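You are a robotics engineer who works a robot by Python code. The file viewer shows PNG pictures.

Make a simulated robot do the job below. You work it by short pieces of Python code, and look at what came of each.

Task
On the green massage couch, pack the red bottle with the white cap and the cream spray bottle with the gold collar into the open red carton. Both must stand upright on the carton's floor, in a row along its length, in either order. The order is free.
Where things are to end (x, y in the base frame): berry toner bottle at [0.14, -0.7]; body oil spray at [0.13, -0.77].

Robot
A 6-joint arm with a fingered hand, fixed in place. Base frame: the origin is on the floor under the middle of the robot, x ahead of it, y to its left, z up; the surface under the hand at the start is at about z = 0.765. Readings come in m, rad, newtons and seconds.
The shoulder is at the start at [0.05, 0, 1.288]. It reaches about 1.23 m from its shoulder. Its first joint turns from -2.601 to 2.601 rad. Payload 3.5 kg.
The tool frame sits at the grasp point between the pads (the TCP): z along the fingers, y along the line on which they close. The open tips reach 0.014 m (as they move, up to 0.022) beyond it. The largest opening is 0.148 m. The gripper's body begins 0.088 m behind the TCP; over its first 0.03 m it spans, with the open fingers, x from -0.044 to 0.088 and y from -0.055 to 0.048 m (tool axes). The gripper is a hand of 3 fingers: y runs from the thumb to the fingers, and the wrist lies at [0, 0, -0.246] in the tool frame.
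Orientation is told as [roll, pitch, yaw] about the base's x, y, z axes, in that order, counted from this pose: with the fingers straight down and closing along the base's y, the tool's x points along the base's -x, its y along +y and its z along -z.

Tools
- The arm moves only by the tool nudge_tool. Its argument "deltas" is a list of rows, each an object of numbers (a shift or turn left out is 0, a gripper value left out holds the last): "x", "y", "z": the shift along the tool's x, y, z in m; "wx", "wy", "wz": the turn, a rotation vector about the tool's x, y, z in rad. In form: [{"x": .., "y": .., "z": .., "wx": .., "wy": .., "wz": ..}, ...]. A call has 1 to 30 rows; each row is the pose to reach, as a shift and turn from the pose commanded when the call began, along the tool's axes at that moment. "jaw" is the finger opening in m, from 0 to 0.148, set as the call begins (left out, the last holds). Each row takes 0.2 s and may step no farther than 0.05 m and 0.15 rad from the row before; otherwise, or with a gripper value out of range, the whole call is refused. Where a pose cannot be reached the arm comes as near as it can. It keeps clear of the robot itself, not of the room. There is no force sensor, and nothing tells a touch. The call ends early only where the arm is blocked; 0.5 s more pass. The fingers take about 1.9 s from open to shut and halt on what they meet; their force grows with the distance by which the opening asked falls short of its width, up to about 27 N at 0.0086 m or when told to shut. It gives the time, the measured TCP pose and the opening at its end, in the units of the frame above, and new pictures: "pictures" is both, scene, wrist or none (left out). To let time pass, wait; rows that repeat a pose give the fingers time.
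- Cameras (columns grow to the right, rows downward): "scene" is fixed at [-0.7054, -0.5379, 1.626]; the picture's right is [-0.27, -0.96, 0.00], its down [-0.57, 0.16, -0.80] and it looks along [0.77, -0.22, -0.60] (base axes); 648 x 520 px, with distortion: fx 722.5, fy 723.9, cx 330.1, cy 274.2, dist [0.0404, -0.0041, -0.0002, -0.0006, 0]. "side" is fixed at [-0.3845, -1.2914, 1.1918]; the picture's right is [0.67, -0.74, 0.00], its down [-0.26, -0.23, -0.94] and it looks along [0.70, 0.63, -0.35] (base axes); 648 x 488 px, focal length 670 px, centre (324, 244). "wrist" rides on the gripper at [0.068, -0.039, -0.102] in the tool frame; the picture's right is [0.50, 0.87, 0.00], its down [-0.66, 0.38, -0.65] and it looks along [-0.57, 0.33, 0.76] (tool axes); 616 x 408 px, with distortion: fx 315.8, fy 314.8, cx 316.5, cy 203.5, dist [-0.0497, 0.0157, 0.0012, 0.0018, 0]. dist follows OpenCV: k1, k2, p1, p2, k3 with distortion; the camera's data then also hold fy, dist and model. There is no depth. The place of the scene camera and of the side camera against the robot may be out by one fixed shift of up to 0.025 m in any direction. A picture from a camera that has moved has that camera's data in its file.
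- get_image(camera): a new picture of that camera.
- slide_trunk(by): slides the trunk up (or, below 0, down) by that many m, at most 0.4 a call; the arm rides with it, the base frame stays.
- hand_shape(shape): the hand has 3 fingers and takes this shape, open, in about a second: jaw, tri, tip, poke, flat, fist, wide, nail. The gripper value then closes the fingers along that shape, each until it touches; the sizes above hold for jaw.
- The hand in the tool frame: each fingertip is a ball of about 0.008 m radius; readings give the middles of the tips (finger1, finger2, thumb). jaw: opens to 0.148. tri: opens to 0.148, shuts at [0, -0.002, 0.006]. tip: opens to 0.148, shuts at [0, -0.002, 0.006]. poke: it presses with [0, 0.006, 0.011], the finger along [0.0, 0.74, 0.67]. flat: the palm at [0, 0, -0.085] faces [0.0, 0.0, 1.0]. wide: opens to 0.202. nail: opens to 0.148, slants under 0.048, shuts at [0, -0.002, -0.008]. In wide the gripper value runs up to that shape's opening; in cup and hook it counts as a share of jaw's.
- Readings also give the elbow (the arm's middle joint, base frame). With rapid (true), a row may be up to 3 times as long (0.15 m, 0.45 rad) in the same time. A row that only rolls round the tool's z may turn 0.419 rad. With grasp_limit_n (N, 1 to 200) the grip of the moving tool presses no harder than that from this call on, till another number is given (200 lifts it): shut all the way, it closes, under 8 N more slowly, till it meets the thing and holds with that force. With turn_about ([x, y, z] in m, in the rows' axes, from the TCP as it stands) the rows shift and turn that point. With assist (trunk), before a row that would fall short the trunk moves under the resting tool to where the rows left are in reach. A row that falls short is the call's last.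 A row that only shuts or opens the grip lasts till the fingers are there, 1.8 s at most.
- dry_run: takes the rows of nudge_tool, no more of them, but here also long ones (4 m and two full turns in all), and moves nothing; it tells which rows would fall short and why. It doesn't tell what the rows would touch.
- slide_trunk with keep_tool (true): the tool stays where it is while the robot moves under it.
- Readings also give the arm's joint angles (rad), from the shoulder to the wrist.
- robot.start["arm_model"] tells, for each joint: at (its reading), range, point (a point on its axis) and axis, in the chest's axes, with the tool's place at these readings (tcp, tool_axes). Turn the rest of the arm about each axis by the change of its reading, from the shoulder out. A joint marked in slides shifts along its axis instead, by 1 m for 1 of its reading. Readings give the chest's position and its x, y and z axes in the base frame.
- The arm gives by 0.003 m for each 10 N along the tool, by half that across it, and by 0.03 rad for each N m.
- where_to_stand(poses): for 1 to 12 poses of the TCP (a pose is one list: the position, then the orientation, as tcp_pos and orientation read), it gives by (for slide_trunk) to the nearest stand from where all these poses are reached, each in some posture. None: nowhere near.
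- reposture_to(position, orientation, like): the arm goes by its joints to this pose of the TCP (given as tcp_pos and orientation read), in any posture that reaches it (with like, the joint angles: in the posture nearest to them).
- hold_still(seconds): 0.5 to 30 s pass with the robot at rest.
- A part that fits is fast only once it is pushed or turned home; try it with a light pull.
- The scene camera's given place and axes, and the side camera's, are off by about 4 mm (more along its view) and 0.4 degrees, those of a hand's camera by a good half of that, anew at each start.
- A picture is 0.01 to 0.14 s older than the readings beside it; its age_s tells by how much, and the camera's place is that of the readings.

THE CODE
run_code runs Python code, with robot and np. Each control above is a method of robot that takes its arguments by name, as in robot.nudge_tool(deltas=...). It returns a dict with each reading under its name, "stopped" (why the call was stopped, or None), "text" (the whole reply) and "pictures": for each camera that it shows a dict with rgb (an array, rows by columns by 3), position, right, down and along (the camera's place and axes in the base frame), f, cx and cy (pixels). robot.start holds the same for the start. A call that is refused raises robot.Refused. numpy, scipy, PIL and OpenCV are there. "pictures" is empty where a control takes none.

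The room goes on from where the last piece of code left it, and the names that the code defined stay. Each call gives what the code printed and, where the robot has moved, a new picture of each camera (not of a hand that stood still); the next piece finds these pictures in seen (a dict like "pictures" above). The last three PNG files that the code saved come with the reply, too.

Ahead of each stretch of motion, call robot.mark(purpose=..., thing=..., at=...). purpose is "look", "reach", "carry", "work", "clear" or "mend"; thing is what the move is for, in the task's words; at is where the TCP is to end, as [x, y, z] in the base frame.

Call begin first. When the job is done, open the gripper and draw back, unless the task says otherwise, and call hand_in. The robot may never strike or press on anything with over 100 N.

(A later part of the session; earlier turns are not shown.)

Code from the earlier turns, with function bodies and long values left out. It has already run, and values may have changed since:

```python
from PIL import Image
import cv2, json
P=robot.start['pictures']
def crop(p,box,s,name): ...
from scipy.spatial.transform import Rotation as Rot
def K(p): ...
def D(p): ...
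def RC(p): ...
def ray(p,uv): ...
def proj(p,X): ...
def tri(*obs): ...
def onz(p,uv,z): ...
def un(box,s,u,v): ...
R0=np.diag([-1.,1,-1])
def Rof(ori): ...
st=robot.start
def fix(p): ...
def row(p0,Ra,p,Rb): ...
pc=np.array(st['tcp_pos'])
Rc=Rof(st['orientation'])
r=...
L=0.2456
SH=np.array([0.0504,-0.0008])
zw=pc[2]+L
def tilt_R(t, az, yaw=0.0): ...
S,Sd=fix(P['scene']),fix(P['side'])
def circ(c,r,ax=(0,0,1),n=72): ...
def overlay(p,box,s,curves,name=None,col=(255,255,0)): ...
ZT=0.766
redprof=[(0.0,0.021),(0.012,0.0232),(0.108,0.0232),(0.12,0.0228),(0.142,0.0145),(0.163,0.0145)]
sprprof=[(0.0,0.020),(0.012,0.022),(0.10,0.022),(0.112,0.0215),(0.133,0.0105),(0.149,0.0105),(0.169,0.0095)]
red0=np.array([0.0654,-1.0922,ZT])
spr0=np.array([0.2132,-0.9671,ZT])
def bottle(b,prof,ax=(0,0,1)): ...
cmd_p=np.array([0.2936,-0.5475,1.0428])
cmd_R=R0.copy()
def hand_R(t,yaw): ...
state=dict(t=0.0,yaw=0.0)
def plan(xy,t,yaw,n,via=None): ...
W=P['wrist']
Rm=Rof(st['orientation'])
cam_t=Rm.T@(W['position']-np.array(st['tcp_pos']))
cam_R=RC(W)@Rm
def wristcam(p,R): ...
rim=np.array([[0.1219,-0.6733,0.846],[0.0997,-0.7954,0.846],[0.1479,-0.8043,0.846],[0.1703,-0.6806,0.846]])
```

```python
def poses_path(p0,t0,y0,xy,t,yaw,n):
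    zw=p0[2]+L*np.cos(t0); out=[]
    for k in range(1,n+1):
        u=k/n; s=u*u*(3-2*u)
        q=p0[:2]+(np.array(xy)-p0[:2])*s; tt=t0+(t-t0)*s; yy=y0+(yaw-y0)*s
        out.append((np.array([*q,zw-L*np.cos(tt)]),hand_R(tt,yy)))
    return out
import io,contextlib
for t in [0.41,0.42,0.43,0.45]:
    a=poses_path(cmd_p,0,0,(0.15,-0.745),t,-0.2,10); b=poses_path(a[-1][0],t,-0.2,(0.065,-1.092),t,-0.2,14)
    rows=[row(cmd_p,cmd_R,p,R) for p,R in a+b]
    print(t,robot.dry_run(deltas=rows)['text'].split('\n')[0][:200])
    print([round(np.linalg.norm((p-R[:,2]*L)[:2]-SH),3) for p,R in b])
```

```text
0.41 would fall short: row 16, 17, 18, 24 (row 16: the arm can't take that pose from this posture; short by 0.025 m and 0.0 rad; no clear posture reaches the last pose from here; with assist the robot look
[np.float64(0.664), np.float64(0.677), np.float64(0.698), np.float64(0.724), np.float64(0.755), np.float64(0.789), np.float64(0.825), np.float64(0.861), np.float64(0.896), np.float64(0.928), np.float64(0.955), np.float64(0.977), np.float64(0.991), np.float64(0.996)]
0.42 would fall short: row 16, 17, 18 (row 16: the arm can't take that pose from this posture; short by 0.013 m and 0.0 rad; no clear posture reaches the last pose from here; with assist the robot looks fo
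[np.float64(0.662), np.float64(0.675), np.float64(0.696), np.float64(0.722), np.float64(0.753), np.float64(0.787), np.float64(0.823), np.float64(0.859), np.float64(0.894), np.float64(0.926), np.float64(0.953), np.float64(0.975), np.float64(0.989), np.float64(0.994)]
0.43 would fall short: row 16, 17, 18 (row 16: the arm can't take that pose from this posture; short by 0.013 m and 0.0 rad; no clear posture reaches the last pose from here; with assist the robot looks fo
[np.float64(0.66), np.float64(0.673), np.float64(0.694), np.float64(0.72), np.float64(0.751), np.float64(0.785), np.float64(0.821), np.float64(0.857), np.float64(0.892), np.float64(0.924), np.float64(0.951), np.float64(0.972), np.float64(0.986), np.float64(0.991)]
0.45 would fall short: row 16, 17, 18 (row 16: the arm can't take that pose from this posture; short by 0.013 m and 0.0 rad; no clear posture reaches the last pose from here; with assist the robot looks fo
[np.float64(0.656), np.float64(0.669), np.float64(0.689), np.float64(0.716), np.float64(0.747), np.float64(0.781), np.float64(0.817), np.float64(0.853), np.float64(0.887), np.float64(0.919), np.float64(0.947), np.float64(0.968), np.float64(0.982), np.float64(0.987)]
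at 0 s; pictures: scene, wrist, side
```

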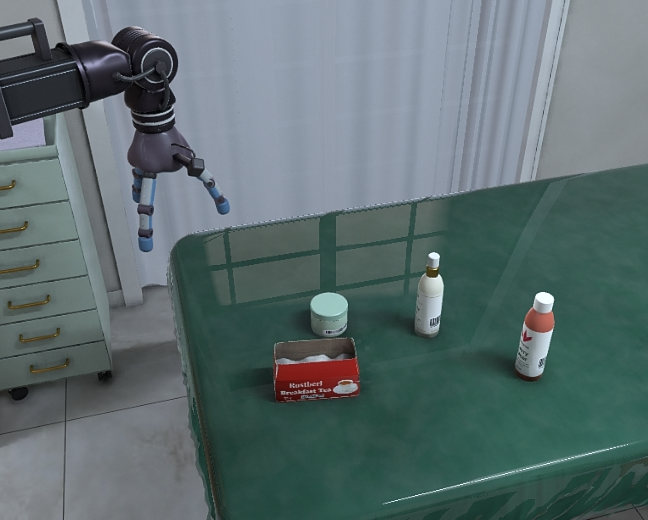

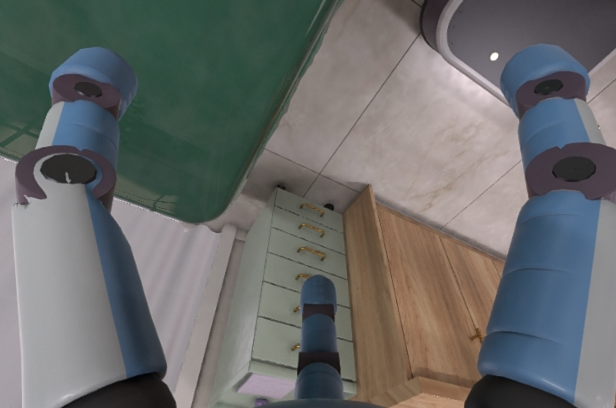

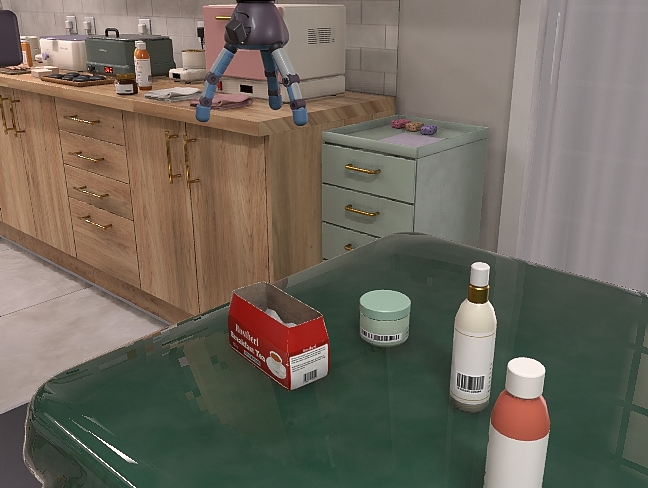

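```python
def ease(u,a=0.25):
    v=1/(1-a)
    if u<a: return v*u*u/(2*a)
    if u>1-a: return 1-v*(1-u)**2/(2*a)
    return v*(u-a/2)
def poses_path(p0,t0,y0,xy,t,yaw,n):
    zw=p0[2]+L*np.cos(t0); out=[]
    for k in range(1,n+1):
        s=ease(k/n)
        q=p0[:2]+(np.array(xy)-p0[:2])*s; tt=t0+(t-t0)*s; yy=y0+(yaw-y0)*s
        out.append((np.array([*q,zw-L*np.cos(tt)]),hand_R(tt,yy)))
    return out
for t,n in [(0.42,16),(0.425,18),(0.425,20)]:
    a=poses_path(cmd_p,0,0,(0.15,-0.745),t,-0.2,10); b=poses_path(a[-1][0],t,-0.2,(0.065,-1.092),t,-0.2,n)
    rows=[row(cmd_p,cmd_R,p,R) for p,R in a+b]
    print(t,n,robot.dry_run(deltas=rows)['text'].split('\n')[0][:200])
```

```text
0.42 16 would fall short: row 16 (row 16: the arm can't take that pose from this posture; short by 0.011 m and 0.0 rad; no clear posture reaches the last pose from here; with assist the robot looks for a plac
0.425 18 every row is in reach
0.425 20 every row is in reach
at 0 s; pictures: scene, wrist, side
```

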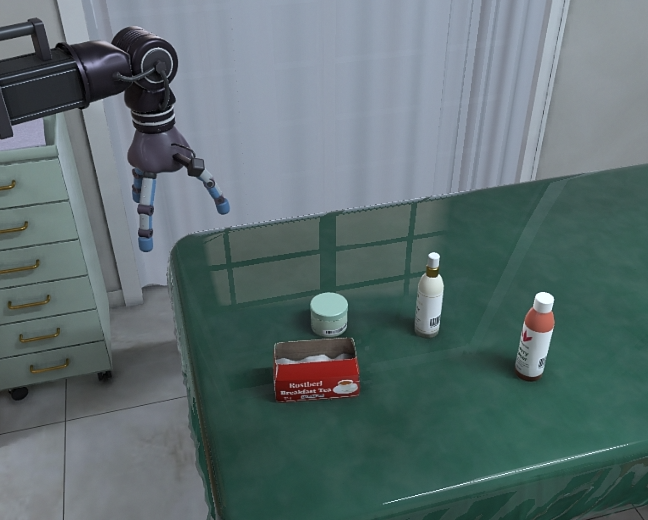

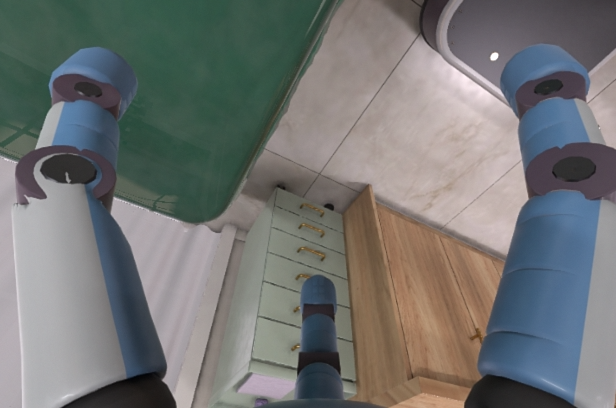

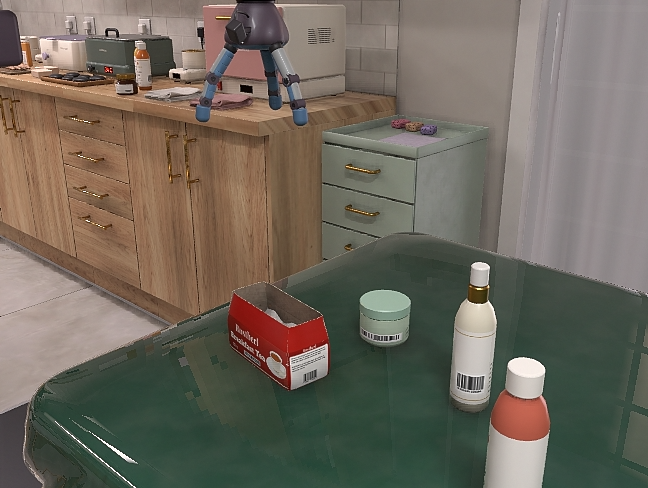

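```python
log=[]
def show(r):
    print({k:r[k] for k in ['stopped','time','tcp_pos','orientation','gripper_width','fingertips','joint angles','chest position'] if k in r})
def go(xy,t,yaw,n,**kw):
    global cmd_p,cmd_R
    ps=poses_path(cmd_p,state['t'],state['yaw'],xy,t,yaw,n)
    r=robot.nudge_tool(deltas=[row(cmd_p,cmd_R,p,R) for p,R in ps],**kw)
    cmd_p,cmd_R=ps[-1]; state.update(t=t,yaw=yaw); show(r); print('cmd',cmd_p); log.append(r)
    if r['stopped']: print(r['text'])
    return r
def lift(dz):
    global cmd_p
    r=robot.slide_trunk(by=float(dz)); cmd_p=cmd_p+[0,0,dz]; show(r); print('cmd',cmd_p); log.append(r); return r
robot.mark(purpose="reach",thing="red bottle with the white cap",at=[0.065,-1.092,0.93])
r=go((0.15,-0.745),0.425,-0.2,10)
```

```text
{'stopped': None, 'time': 2.6, 'tcp_pos': [0.1503, -0.7469, 1.0654], 'orientation': [-0.422, 0.005, -0.199], 'gripper_width': 0.1478, 'fingertips': [[0.0702, 0.0405, 0.0063], [-0.0715, 0.0408, 0.006], [0.0005, -0.0825, 0.0053]], 'joint angles': [1.386, 0.0, 0.11, 0.11, -0.169, -1.182, -2.724], 'chest position': [0.0003, -0.0009, 1.2889]}
cmd [ 0.15   -0.745   1.0646]
at 3 s; pictures: scene, wrist, side
```

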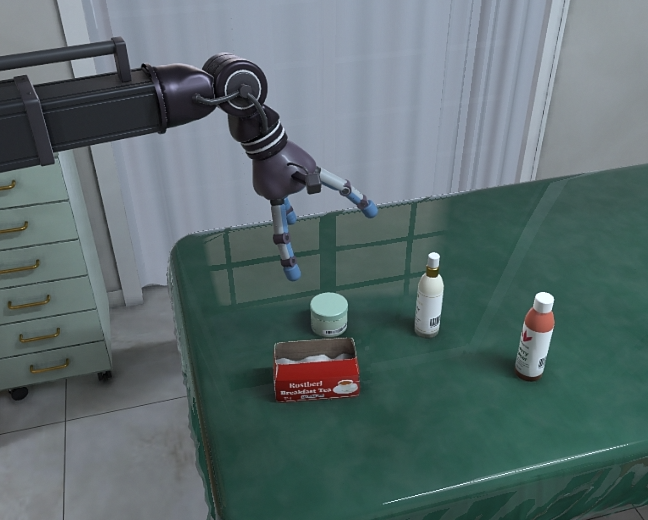

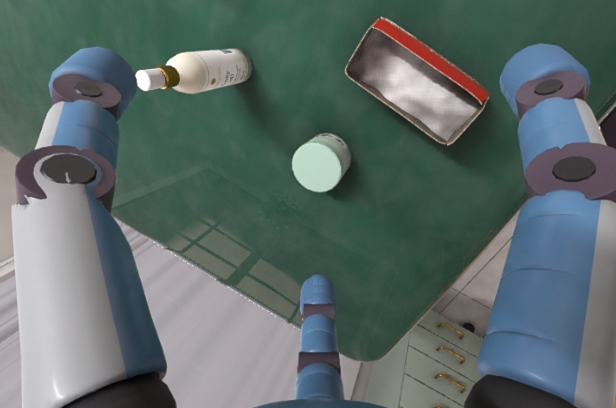

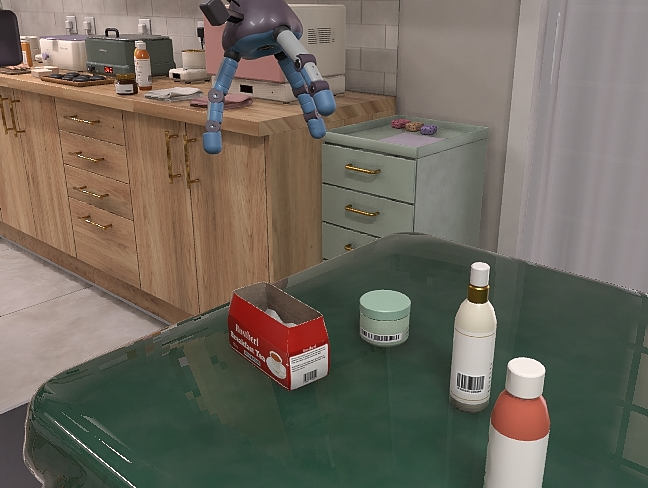

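```python
V1={k:dict(v) for k,v in seen.items()}; r1=r
W1=V1['wrist']; print({a:b for a,b in W1.items() if a!='rgb'})
crop(W1,(335,5,500,155),6,'a.png')
overlay(W1,(335,5,500,155),6,[np.vstack([rim,rim[:1]])],'b.png')
_=overlay(W1,(125,35,265,110),7,bottle(spr0,sprprof),'c.png')
```

```text
{'position': array([ 0.085 , -0.7275,  1.1722]), 'right': array([-0.3367,  0.8728, -0.3534]), 'down': array([0.7644, 0.4725, 0.4387]), 'along': array([ 0.5498, -0.1224, -0.8262]), 'f': 315.8, 'cx': 316.5, 'cy': 203.5, 'fy': 314.8, 'dist': array([-0.0497,  0.0157,  0.0012,  0.0018,  0.    ]), 'model': 'radial', 'age_s': 0.024}
at 3 s; pictures: a.png, b.png, c.png
```

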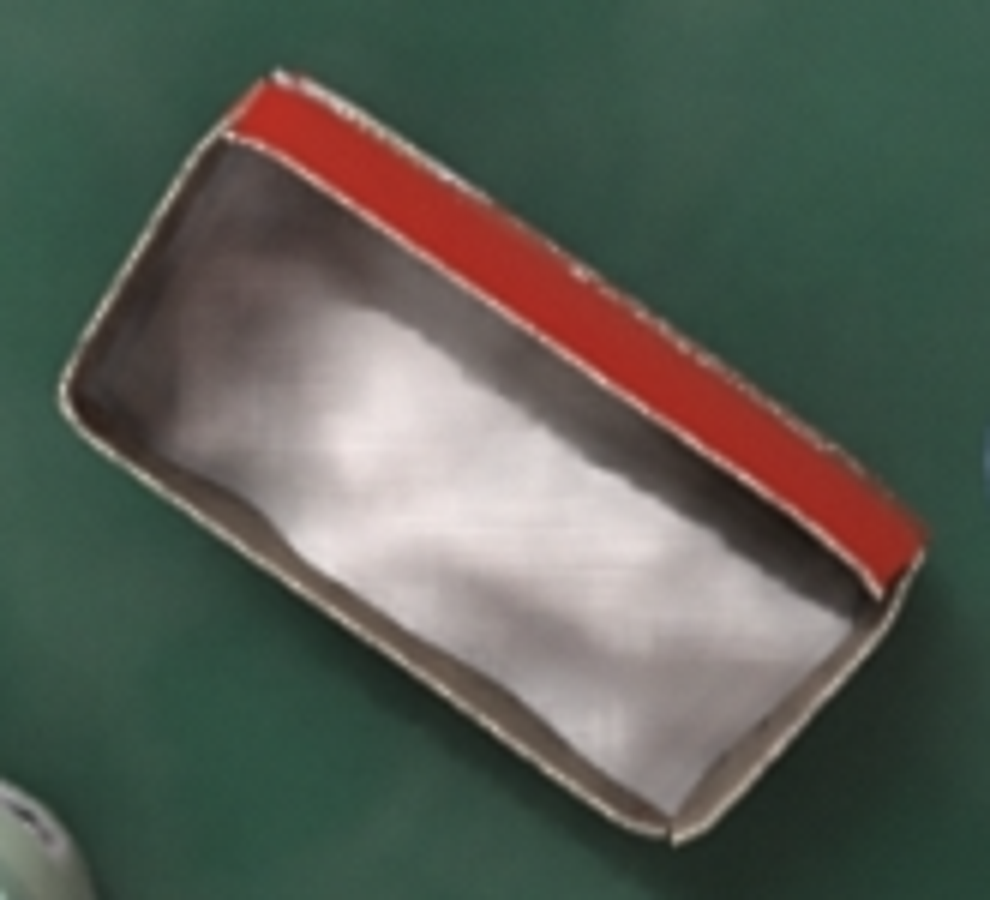

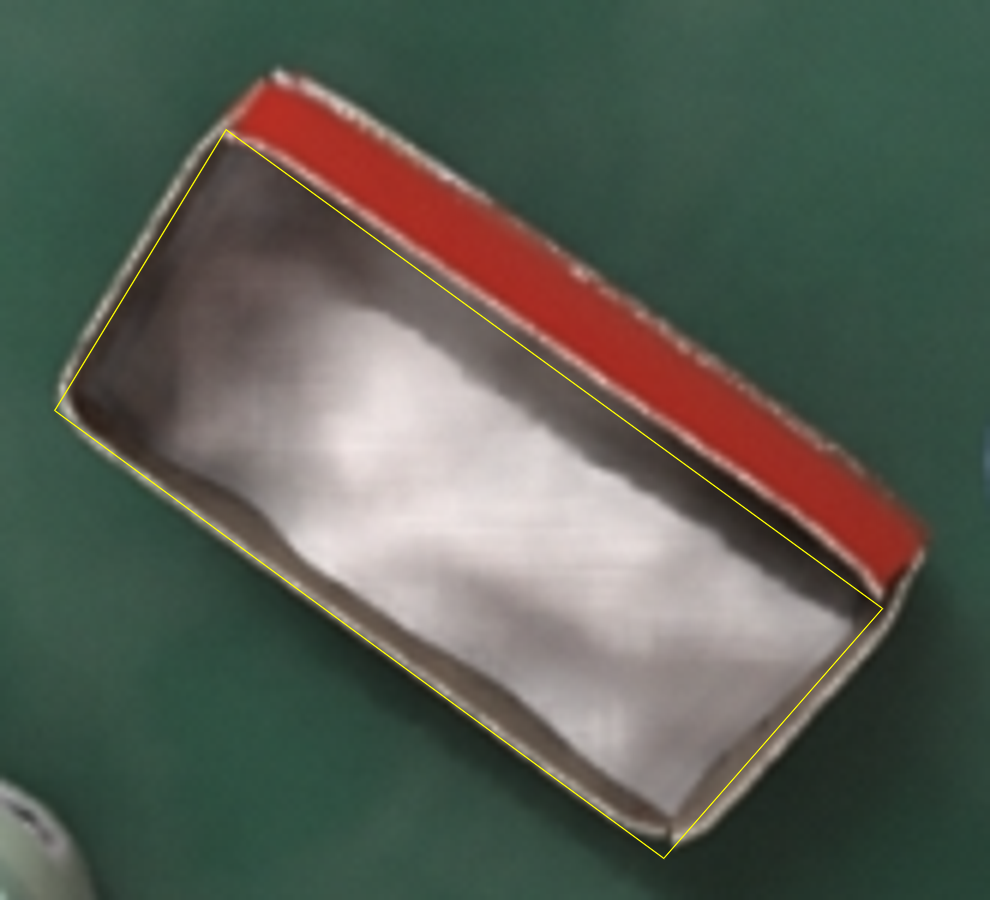

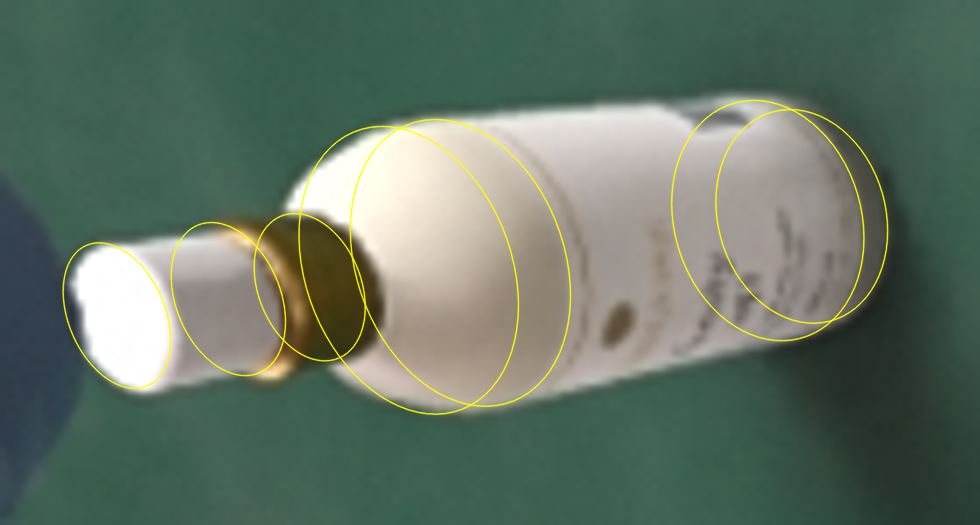

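```python
cc=np.array([0.135,-0.7385]); ang=np.arctan2(0.0223,0.1229)
eL=np.array([np.sin(ang),np.cos(ang),0]); eW=np.array([np.cos(ang),-np.sin(ang),0])
def rectify(p,z,half=(0.08,0.05),res=0.00016,c=None):
    c=cc if c is None else c
    a=np.arange(-half[0],half[0],res); b=np.arange(-half[1],half[1],res)
    A,B=np.meshgrid(a,b); X=np.array([*c,z])+A[...,None]*(-eL)+B[...,None]*(-eW)
    uv=proj(p,X.reshape(-1,3)).reshape(*A.shape,2).astype(np.float32)
    return cv2.remap(p['rgb'],uv[...,0],uv[...,1],cv2.INTER_CUBIC),a,b
ims=[]
for p in (W1,fix(V1['scene']),fix(V1['side'])):
    im,a,b=rectify(p,0.846); im=im.copy()
    for v in np.arange(-0.07,0.071,0.01): 
        i=int(round((v+0.08)/0.00016)); im[:12,i]=(255,255,0)
    for v in (-0.025,0,0.025):
        j=int(round((v+0.05)/0.00016)); im[j,::6]=(0,255,255)
    ims.append(im)
for i,n in enumerate('abc'): Image.fromarray(ims[i]).save(n+'.png')
im,a,b=rectify(W1,0.846)
g=im[...,1].astype(float)+im[...,2]
for v in np.arange(-0.055,0.056,0.01):
    i=int(round((v+0.08)/0.00016)); col=g[:,i-10:i+10].mean(1); out=[]
    for lo,hi in((-0.029,-0.022),(0.022,0.03)):
        m=(b>lo)&(b<hi); out.append(-b[m][np.argmax(col[m])])
    print(round(-v,3),np.round(out,4),'w',round(out[0]-out[1],4),'c',round(sum(out)/2,4))
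print(ang)
```

```text
0.055 [ 0.0231 -0.0271] w 0.0502 c -0.002
0.045 [ 0.0238 -0.0278] w 0.0515 c -0.002
0.035 [ 0.0238 -0.0278] w 0.0515 c -0.002
0.025 [ 0.0238 -0.0274] w 0.0512 c -0.0018
0.015 [ 0.0238 -0.0271] w 0.0509 c -0.0017
0.005 [ 0.0238 -0.0268] w 0.0506 c -0.0015
-0.005 [ 0.0241 -0.0268] w 0.0509 c -0.0014
-0.015 [ 0.0242 -0.0265] w 0.0507 c -0.0011
-0.025 [ 0.0244 -0.0263] w 0.0507 c -0.001
-0.035 [ 0.0244 -0.0262] w 0.0506 c -0.0009
-0.045 [ 0.0247 -0.026 ] w 0.0507 c -0.0006
-0.055 [ 0.0247 -0.0255] w 0.0502 c -0.0004
0.17949546185575446
at 3 s; pictures: a.png, b.png, c.png
```

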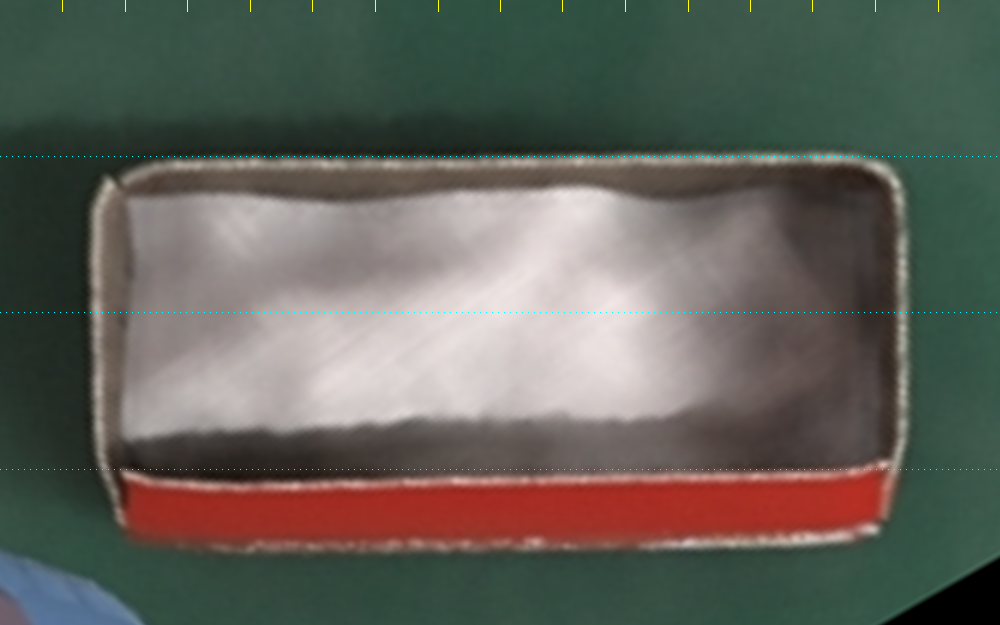

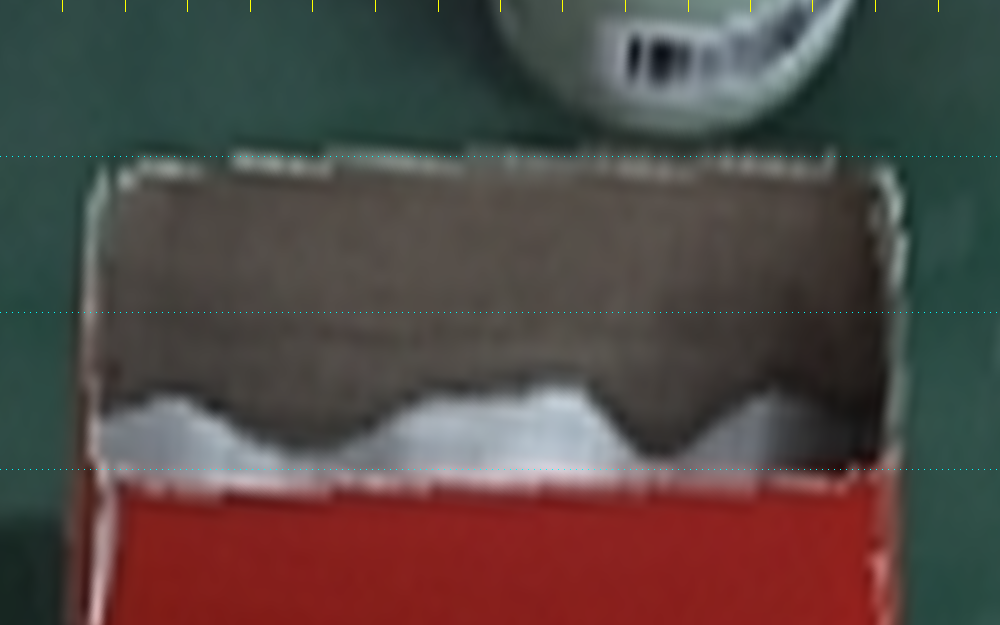

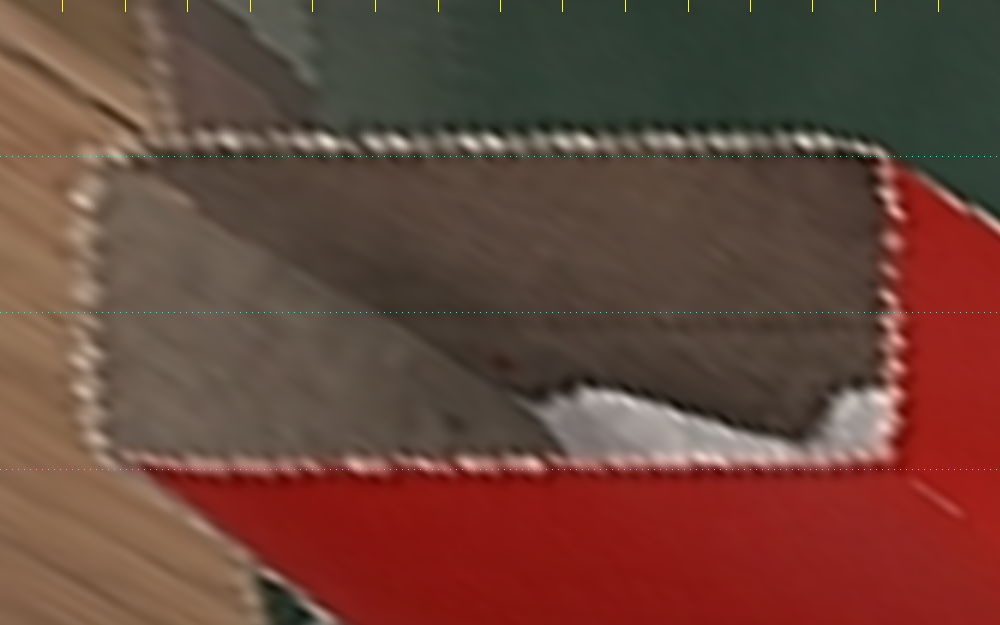

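```python
r=go((0.0663,-1.0870),0.415,-0.2,18,jaw=0.07)
r=lift(-0.095)
```

```text
{'stopped': None, 'time': 6.7, 'tcp_pos': [0.0661, -1.0867, 1.0634], 'orientation': [-0.416, 0.003, -0.201], 'gripper_width': 0.0693, 'fingertips': [[0.037, 0.0207, 0.0059], [-0.0372, 0.0207, 0.0064], [0.0, -0.0431, 0.0061]], 'joint angles': [1.534, 0.0, 0.276, 0.276, -0.106, -1.166, -2.883], 'chest position': [0.0003, -0.001, 1.2889]}
cmd [ 0.0663 -1.087   1.0636]
{'stopped': None, 'time': 8.2, 'tcp_pos': [0.0652, -1.0876, 0.9683], 'orientation': [-0.418, 0.003, -0.199], 'gripper_width': 0.0693, 'fingertips': [[0.037, 0.0207, 0.0059], [-0.0372, 0.0207, 0.0064], [0.0, -0.0431, 0.0061]], 'joint angles': [1.534, 0.0, 0.276, 0.276, -0.108, -1.164, -2.883], 'chest position': [0.0, -0.0002, 1.1921]}
cmd [ 0.0663 -1.087   0.9686]
at 8 s; pictures: scene, wrist, side
```

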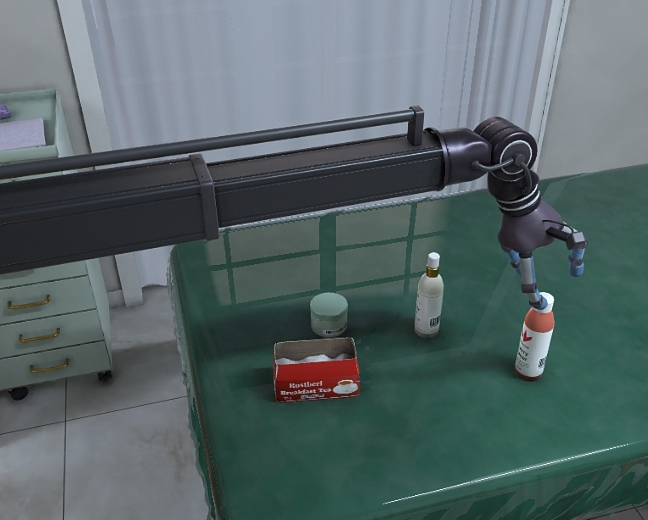

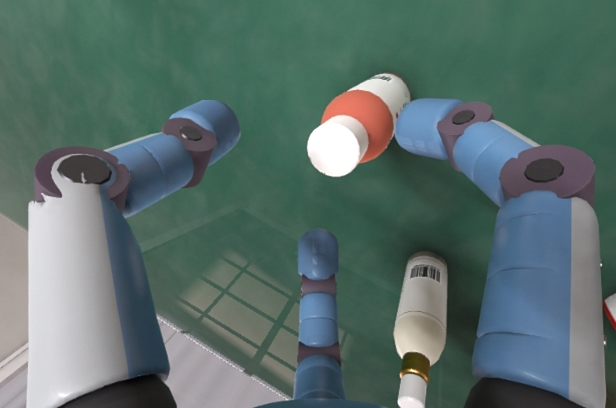

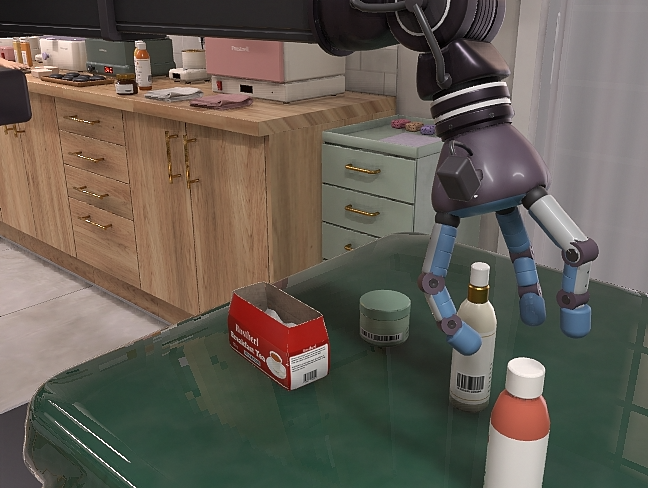

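```python
V2={k:dict(v) for k,v in seen.items()}; r2=r; W2=V2['wrist']
tp=np.array(r['tcp_pos']); Rm=Rof(r['orientation']); tips=tp+np.array(r['fingertips'])@Rm.T; print(tips)
def ball(p,c,rad): return circ(c,rad,np.array(c)-p['position'])
overlay(W2,(285,55,455,195),6,bottle(red0,redprof)+[ball(W2,t,0.008) for t in tips],'a.png')
sd=fix(V2['side'])
overlay(sd,(410,255,610,440),5,bottle(red0,redprof)+[ball(sd,t,0.008) for t in tips],'b.png')
_=overlay(W2,(150,80,470,408),3,bottle(spr0,sprprof)+[ball(W2,t,0.008) for t in tips],'c.png')
```

```text
[[ 0.0322 -1.0641  0.9546]
 [ 0.1049 -1.0789  0.9539]
 [ 0.057  -1.1286  0.9802]]
at 8 s; pictures: a.png, b.png, c.png
```

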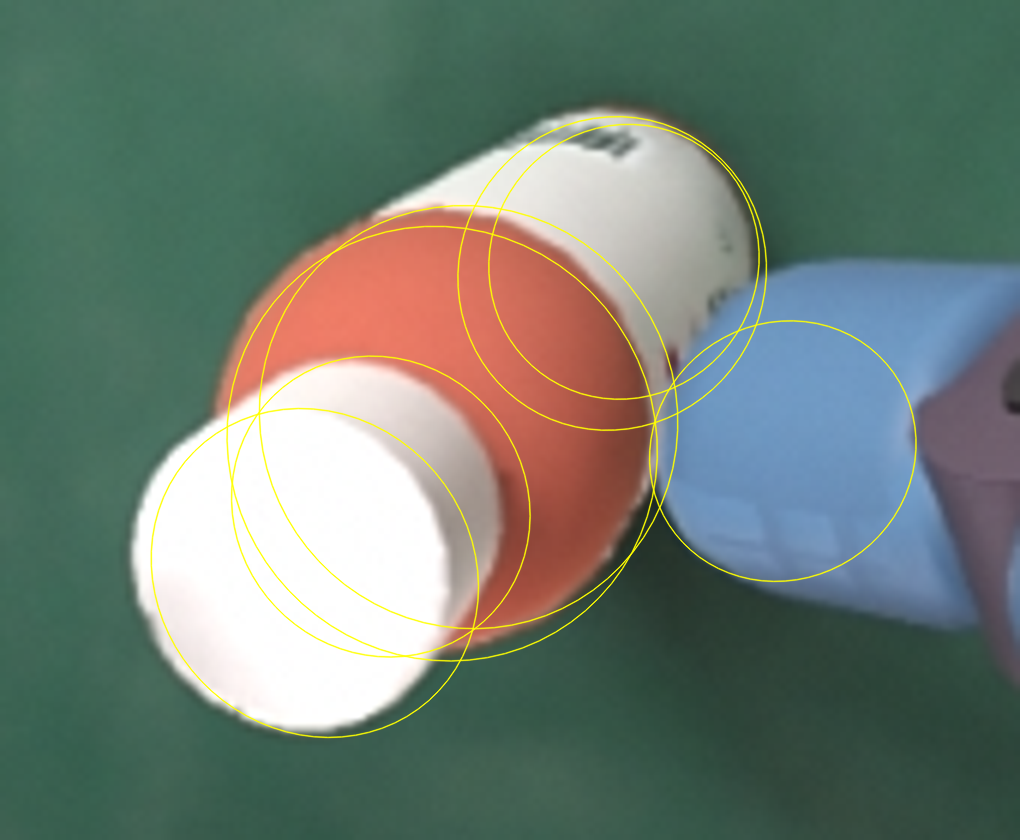

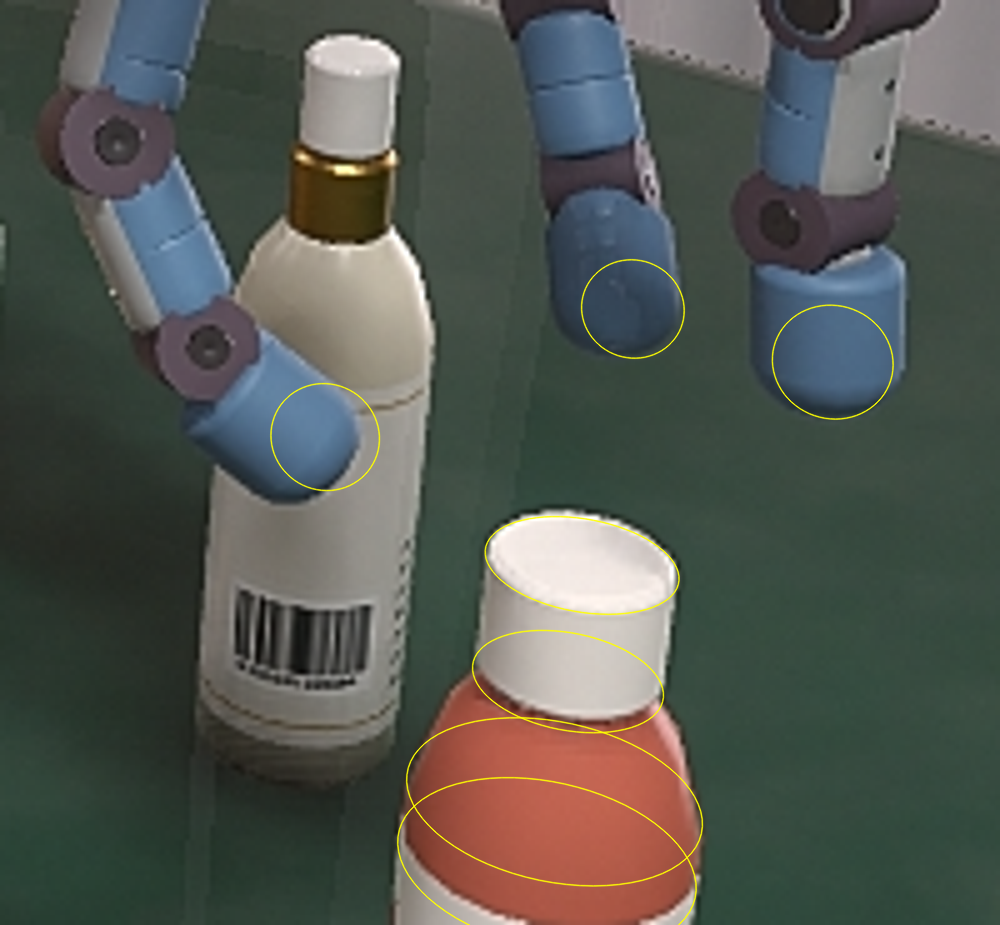

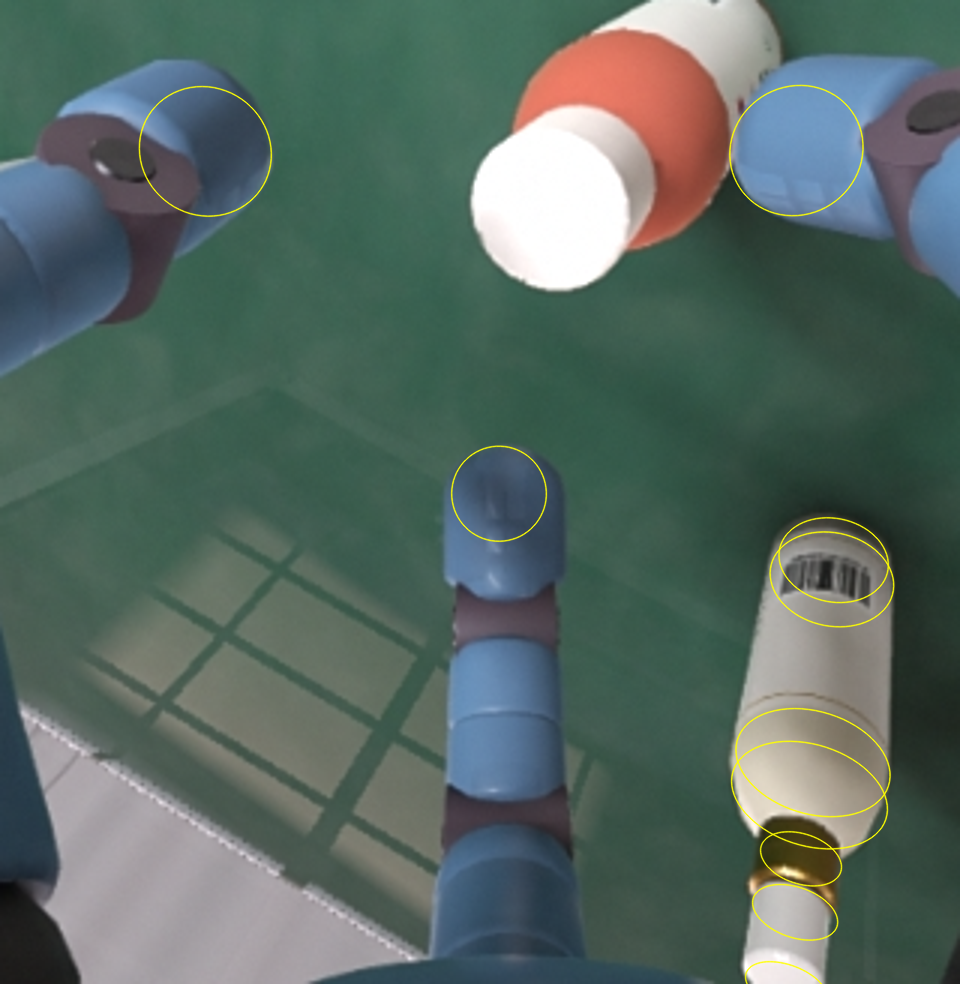

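```python
uv=un((285,55),6,290,560)
print(onz(W2,uv,0.929), tri((W2,uv),(sd,un((430,250),5,482,585))), tri((W2,uv),(S,un((400,240),6,867,346))))
for z in (0.926,0.929,0.932):
    pts=np.array([onz(W2,un((285,55),6,*q),z) for q in [(134,550),(150,625),(200,690),(310,729),(385,700),(435,640),(447,570),(425,490),(370,430),(160,475)]])
    A=np.c_[2*pts[:,:2],np.ones(len(pts))]; s=np.linalg.lstsq(A,(pts[:,:2]**2).sum(1),rcond=None)[0]
    print(z,s[:2],np.sqrt(s[2]+s[0]**2+s[1]**2))
print(onz(W2,un((285,55),6,597,258),ZT+0.012))
```

```text
[ 0.0647 -1.0944  0.929 ] (array([ 0.0633, -1.0936,  0.9314]), [np.float64(0.0005129357213748467), np.float64(0.0005129357213750252)]) (array([ 0.0661, -1.094 ,  0.9276]), [np.float64(0.0010522556652715071), np.float64(0.0010522556652721646)])
0.926 [ 0.0671 -1.0948] 0.014382444756811554
0.929 [ 0.0658 -1.0942] 0.014096321850538458
0.932 [ 0.0645 -1.0937] 0.013810198944241873
[ 0.0633 -1.0951  0.778 ]
at 8 s; pictures: none, as the robot has not moved
```

```python
robot.mark(purpose="reach",thing="red bottle with the white cap",at=[0.066,-1.092,0.9255])
r=go((0.0664,-1.0918),0.42,-0.2,2,jaw=0.052)
r=lift(0.9257-cmd_p[2])
```

```text
{'stopped': None, 'time': 9.2, 'tcp_pos': [0.0659, -1.0905, 0.9695], 'orientation': [-0.418, 0.003, -0.199], 'gripper_width': 0.0506, 'fingertips': [[0.0266, 0.0146, 0.0042], [-0.0261, 0.0149, 0.0048], [0.0004, -0.0317, 0.0046]], 'joint angles': [1.534, 0.0, 0.276, 0.276, -0.108, -1.164, -2.883], 'chest position': [-0.0006, -0.0008, 1.1943]}
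cmd [ 0.0664 -1.0918  0.9691]
{'stopped': None, 'time': 10.3, 'tcp_pos': [0.0655, -1.0899, 0.9254], 'orientation': [-0.42, 0.003, -0.2], 'gripper_width': 0.0517, 'fingertips': [[0.0285, 0.0163, 0.0061], [-0.029, 0.0173, 0.0056], [-0.0006, -0.0347, 0.0056]], 'joint angles': [1.534, 0.0, 0.276, 0.276, -0.108, -1.164, -2.883], 'chest position': [-0.0003, -0.0001, 1.1497]}
cmd [ 0.0664 -1.0918  0.9257]
at 10 s; pictures: scene, wrist, side
```

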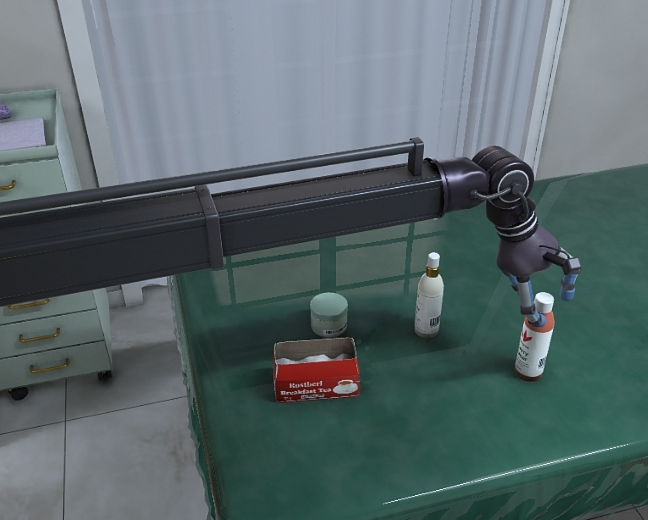

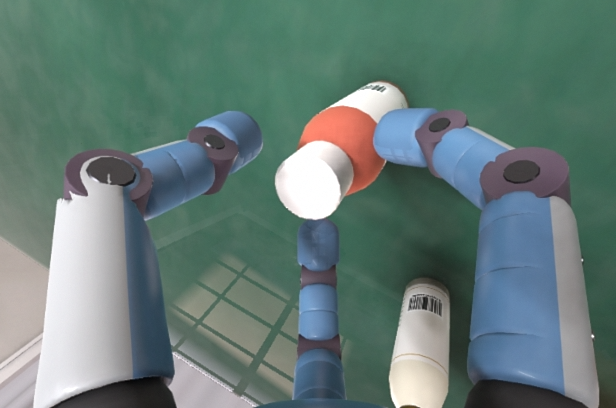

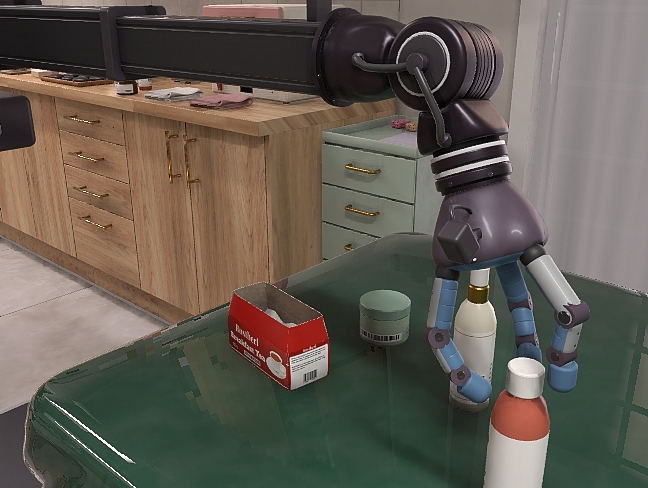

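```python
V3={k:dict(v) for k,v in seen.items()}; r3=r; W3=V3['wrist']
tp=np.array(r['tcp_pos']); Rm=Rof(r['orientation']); tips=tp+np.array(r['fingertips'])@Rm.T; print(tips,tips.mean(0))
red0=np.array([0.0650,-1.0940,ZT+0.0007]); redprof=[(0.0,0.021),(0.012,0.0232),(0.110,0.0232),(0.144,0.0141),(0.163,0.0141)]
overlay(W3,(215,70,435,270),5,bottle(red0,redprof)+[ball(W3,t,0.008) for t in tips],'a.png')
sd=fix(V3['side'])
_=overlay(sd,(440,320,600,440),6,bottle(red0,redprof)+[ball(sd,t,0.008) for t in tips],'b.png')
```

```text
[[ 0.04   -1.0721  0.9133]
 [ 0.0966 -1.0824  0.9131]
 [ 0.0594 -1.1233  0.9344]] [ 0.0653 -1.0926  0.9203]
at 10 s; pictures: a.png, b.png
```

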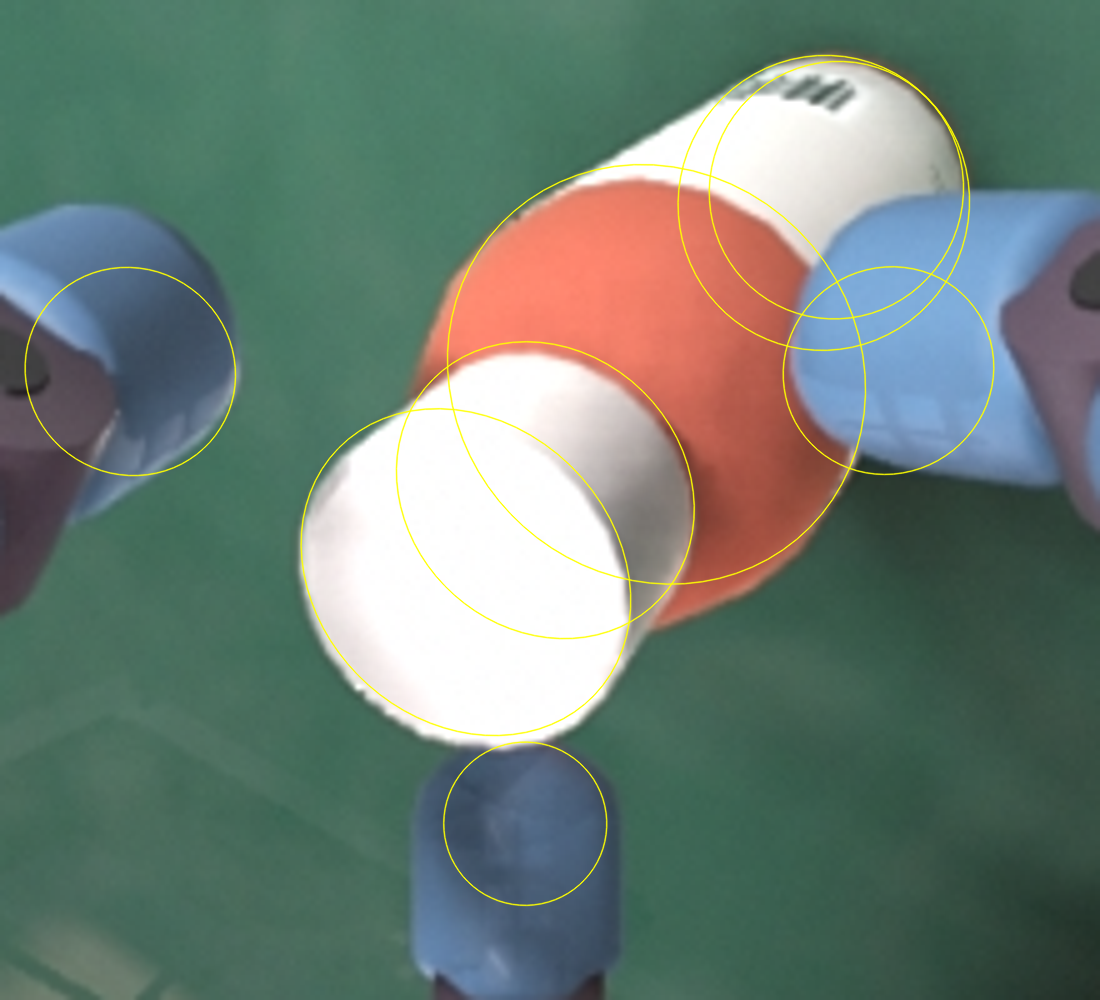

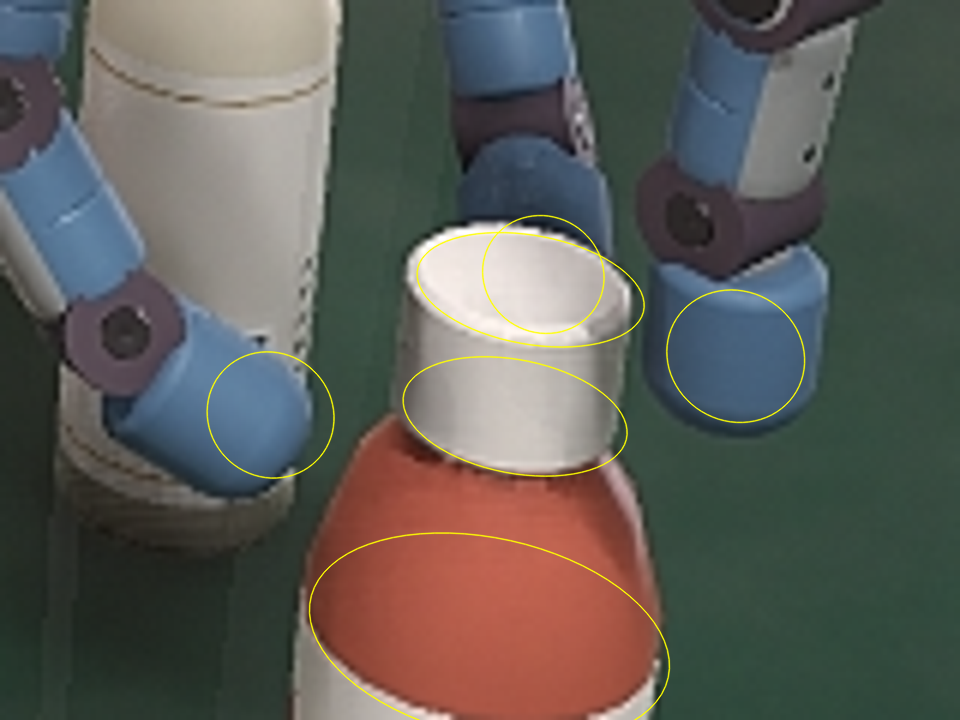

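```python
r=robot.nudge_tool(deltas=[{'x':0.0}],jaw=0.0,grasp_limit_n=14); show(r); print(r['text'])
```

```text
{'stopped': None, 'time': 12.1, 'tcp_pos': [0.0657, -1.0899, 0.9252], 'orientation': [-0.418, 0.004, -0.197], 'gripper_width': 0.0274, 'fingertips': [[0.0146, 0.0085, 0.0049], [-0.0195, 0.0109, 0.0046], [0.0, -0.0207, 0.0043]], 'joint angles': [1.534, 0.0, 0.278, 0.278, -0.106, -1.166, -2.883], 'chest position': [-0.0003, -0.0002, 1.1498]}
time: 12.1
tcp_pos: [0.0657, -1.0899, 0.9252]
orientation: [-0.418, 0.004, -0.197]
gripper_width: 0.0274
shape: jaw
fingertips: [[0.0146, 0.0085, 0.0049], [-0.0195, 0.0109, 0.0046], [0.0, -0.0207, 0.0043]]
joint angles: [1.534, 0.0, 0.278, 0.278, -0.106, -1.166, -2.883]
elbow: [0.0822, -0.8948, 1.1474]
joints allow a turn about the tool's z of: [5.76, 0.0]
trunk travel left (down, up): [-0.665, 0.305]
chest position: [-0.0003, -0.0002, 1.1498]
chest axes: [[1.0, 0.0, 0.0001], [0.0, 1.0, 0.0003], [-0.0001, -0.0003, 1.0]]
at 12 s; pictures: scene, wrist, side
```

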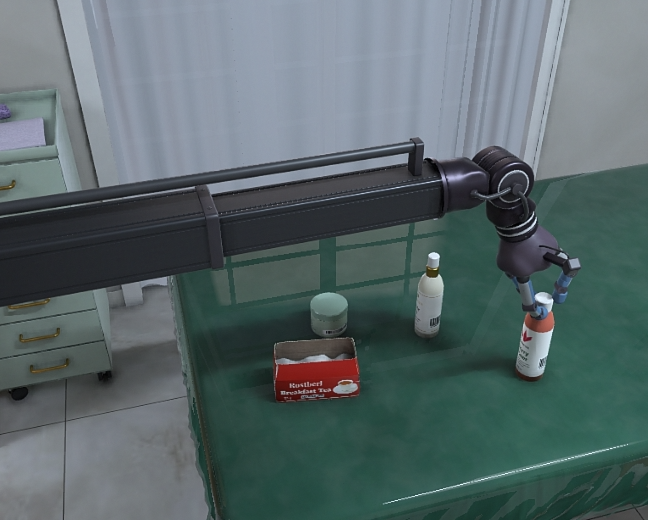

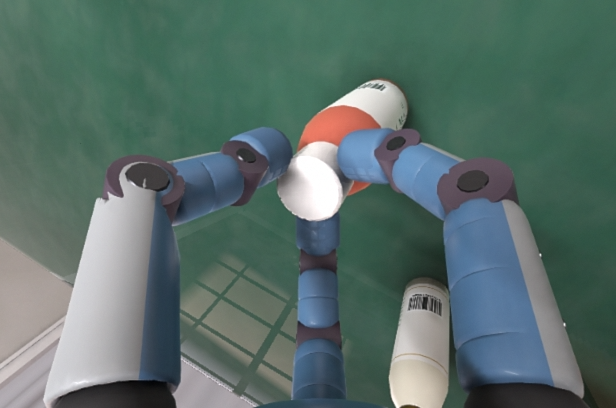

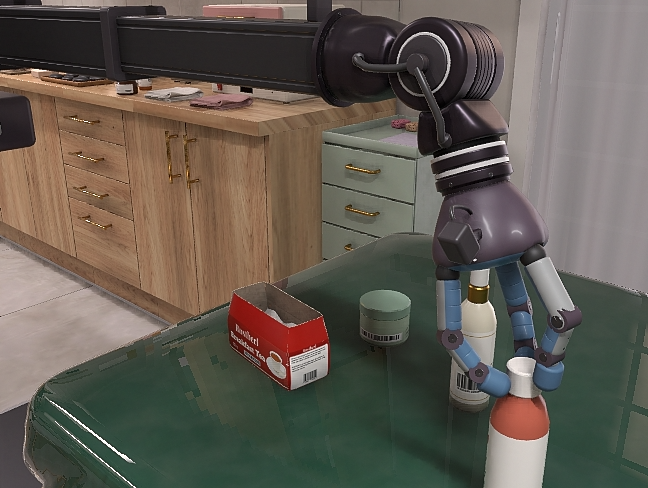

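```python
V4={k:dict(v) for k,v in seen.items()}; r4=r
robot.mark(purpose="carry",thing="red bottle with the white cap",at=[0.14,-0.70,0.965])
r=lift(0.10)
```

```text
{'stopped': None, 'time': 14.0, 'tcp_pos': [0.0667, -1.091, 1.0256], 'orientation': [-0.418, 0.005, -0.2], 'gripper_width': 0.0146, 'fingertips': [[0.0082, 0.0049, 0.0035], [-0.0105, 0.0049, 0.004], [0.0001, -0.0128, 0.0054]], 'joint angles': [1.534, 0.0, 0.276, 0.276, -0.108, -1.164, -2.883], 'chest position': [-0.0006, -0.001, 1.2502]}
cmd [ 0.0664 -1.0918  1.0257]
at 14 s; pictures: scene, wrist, side
```

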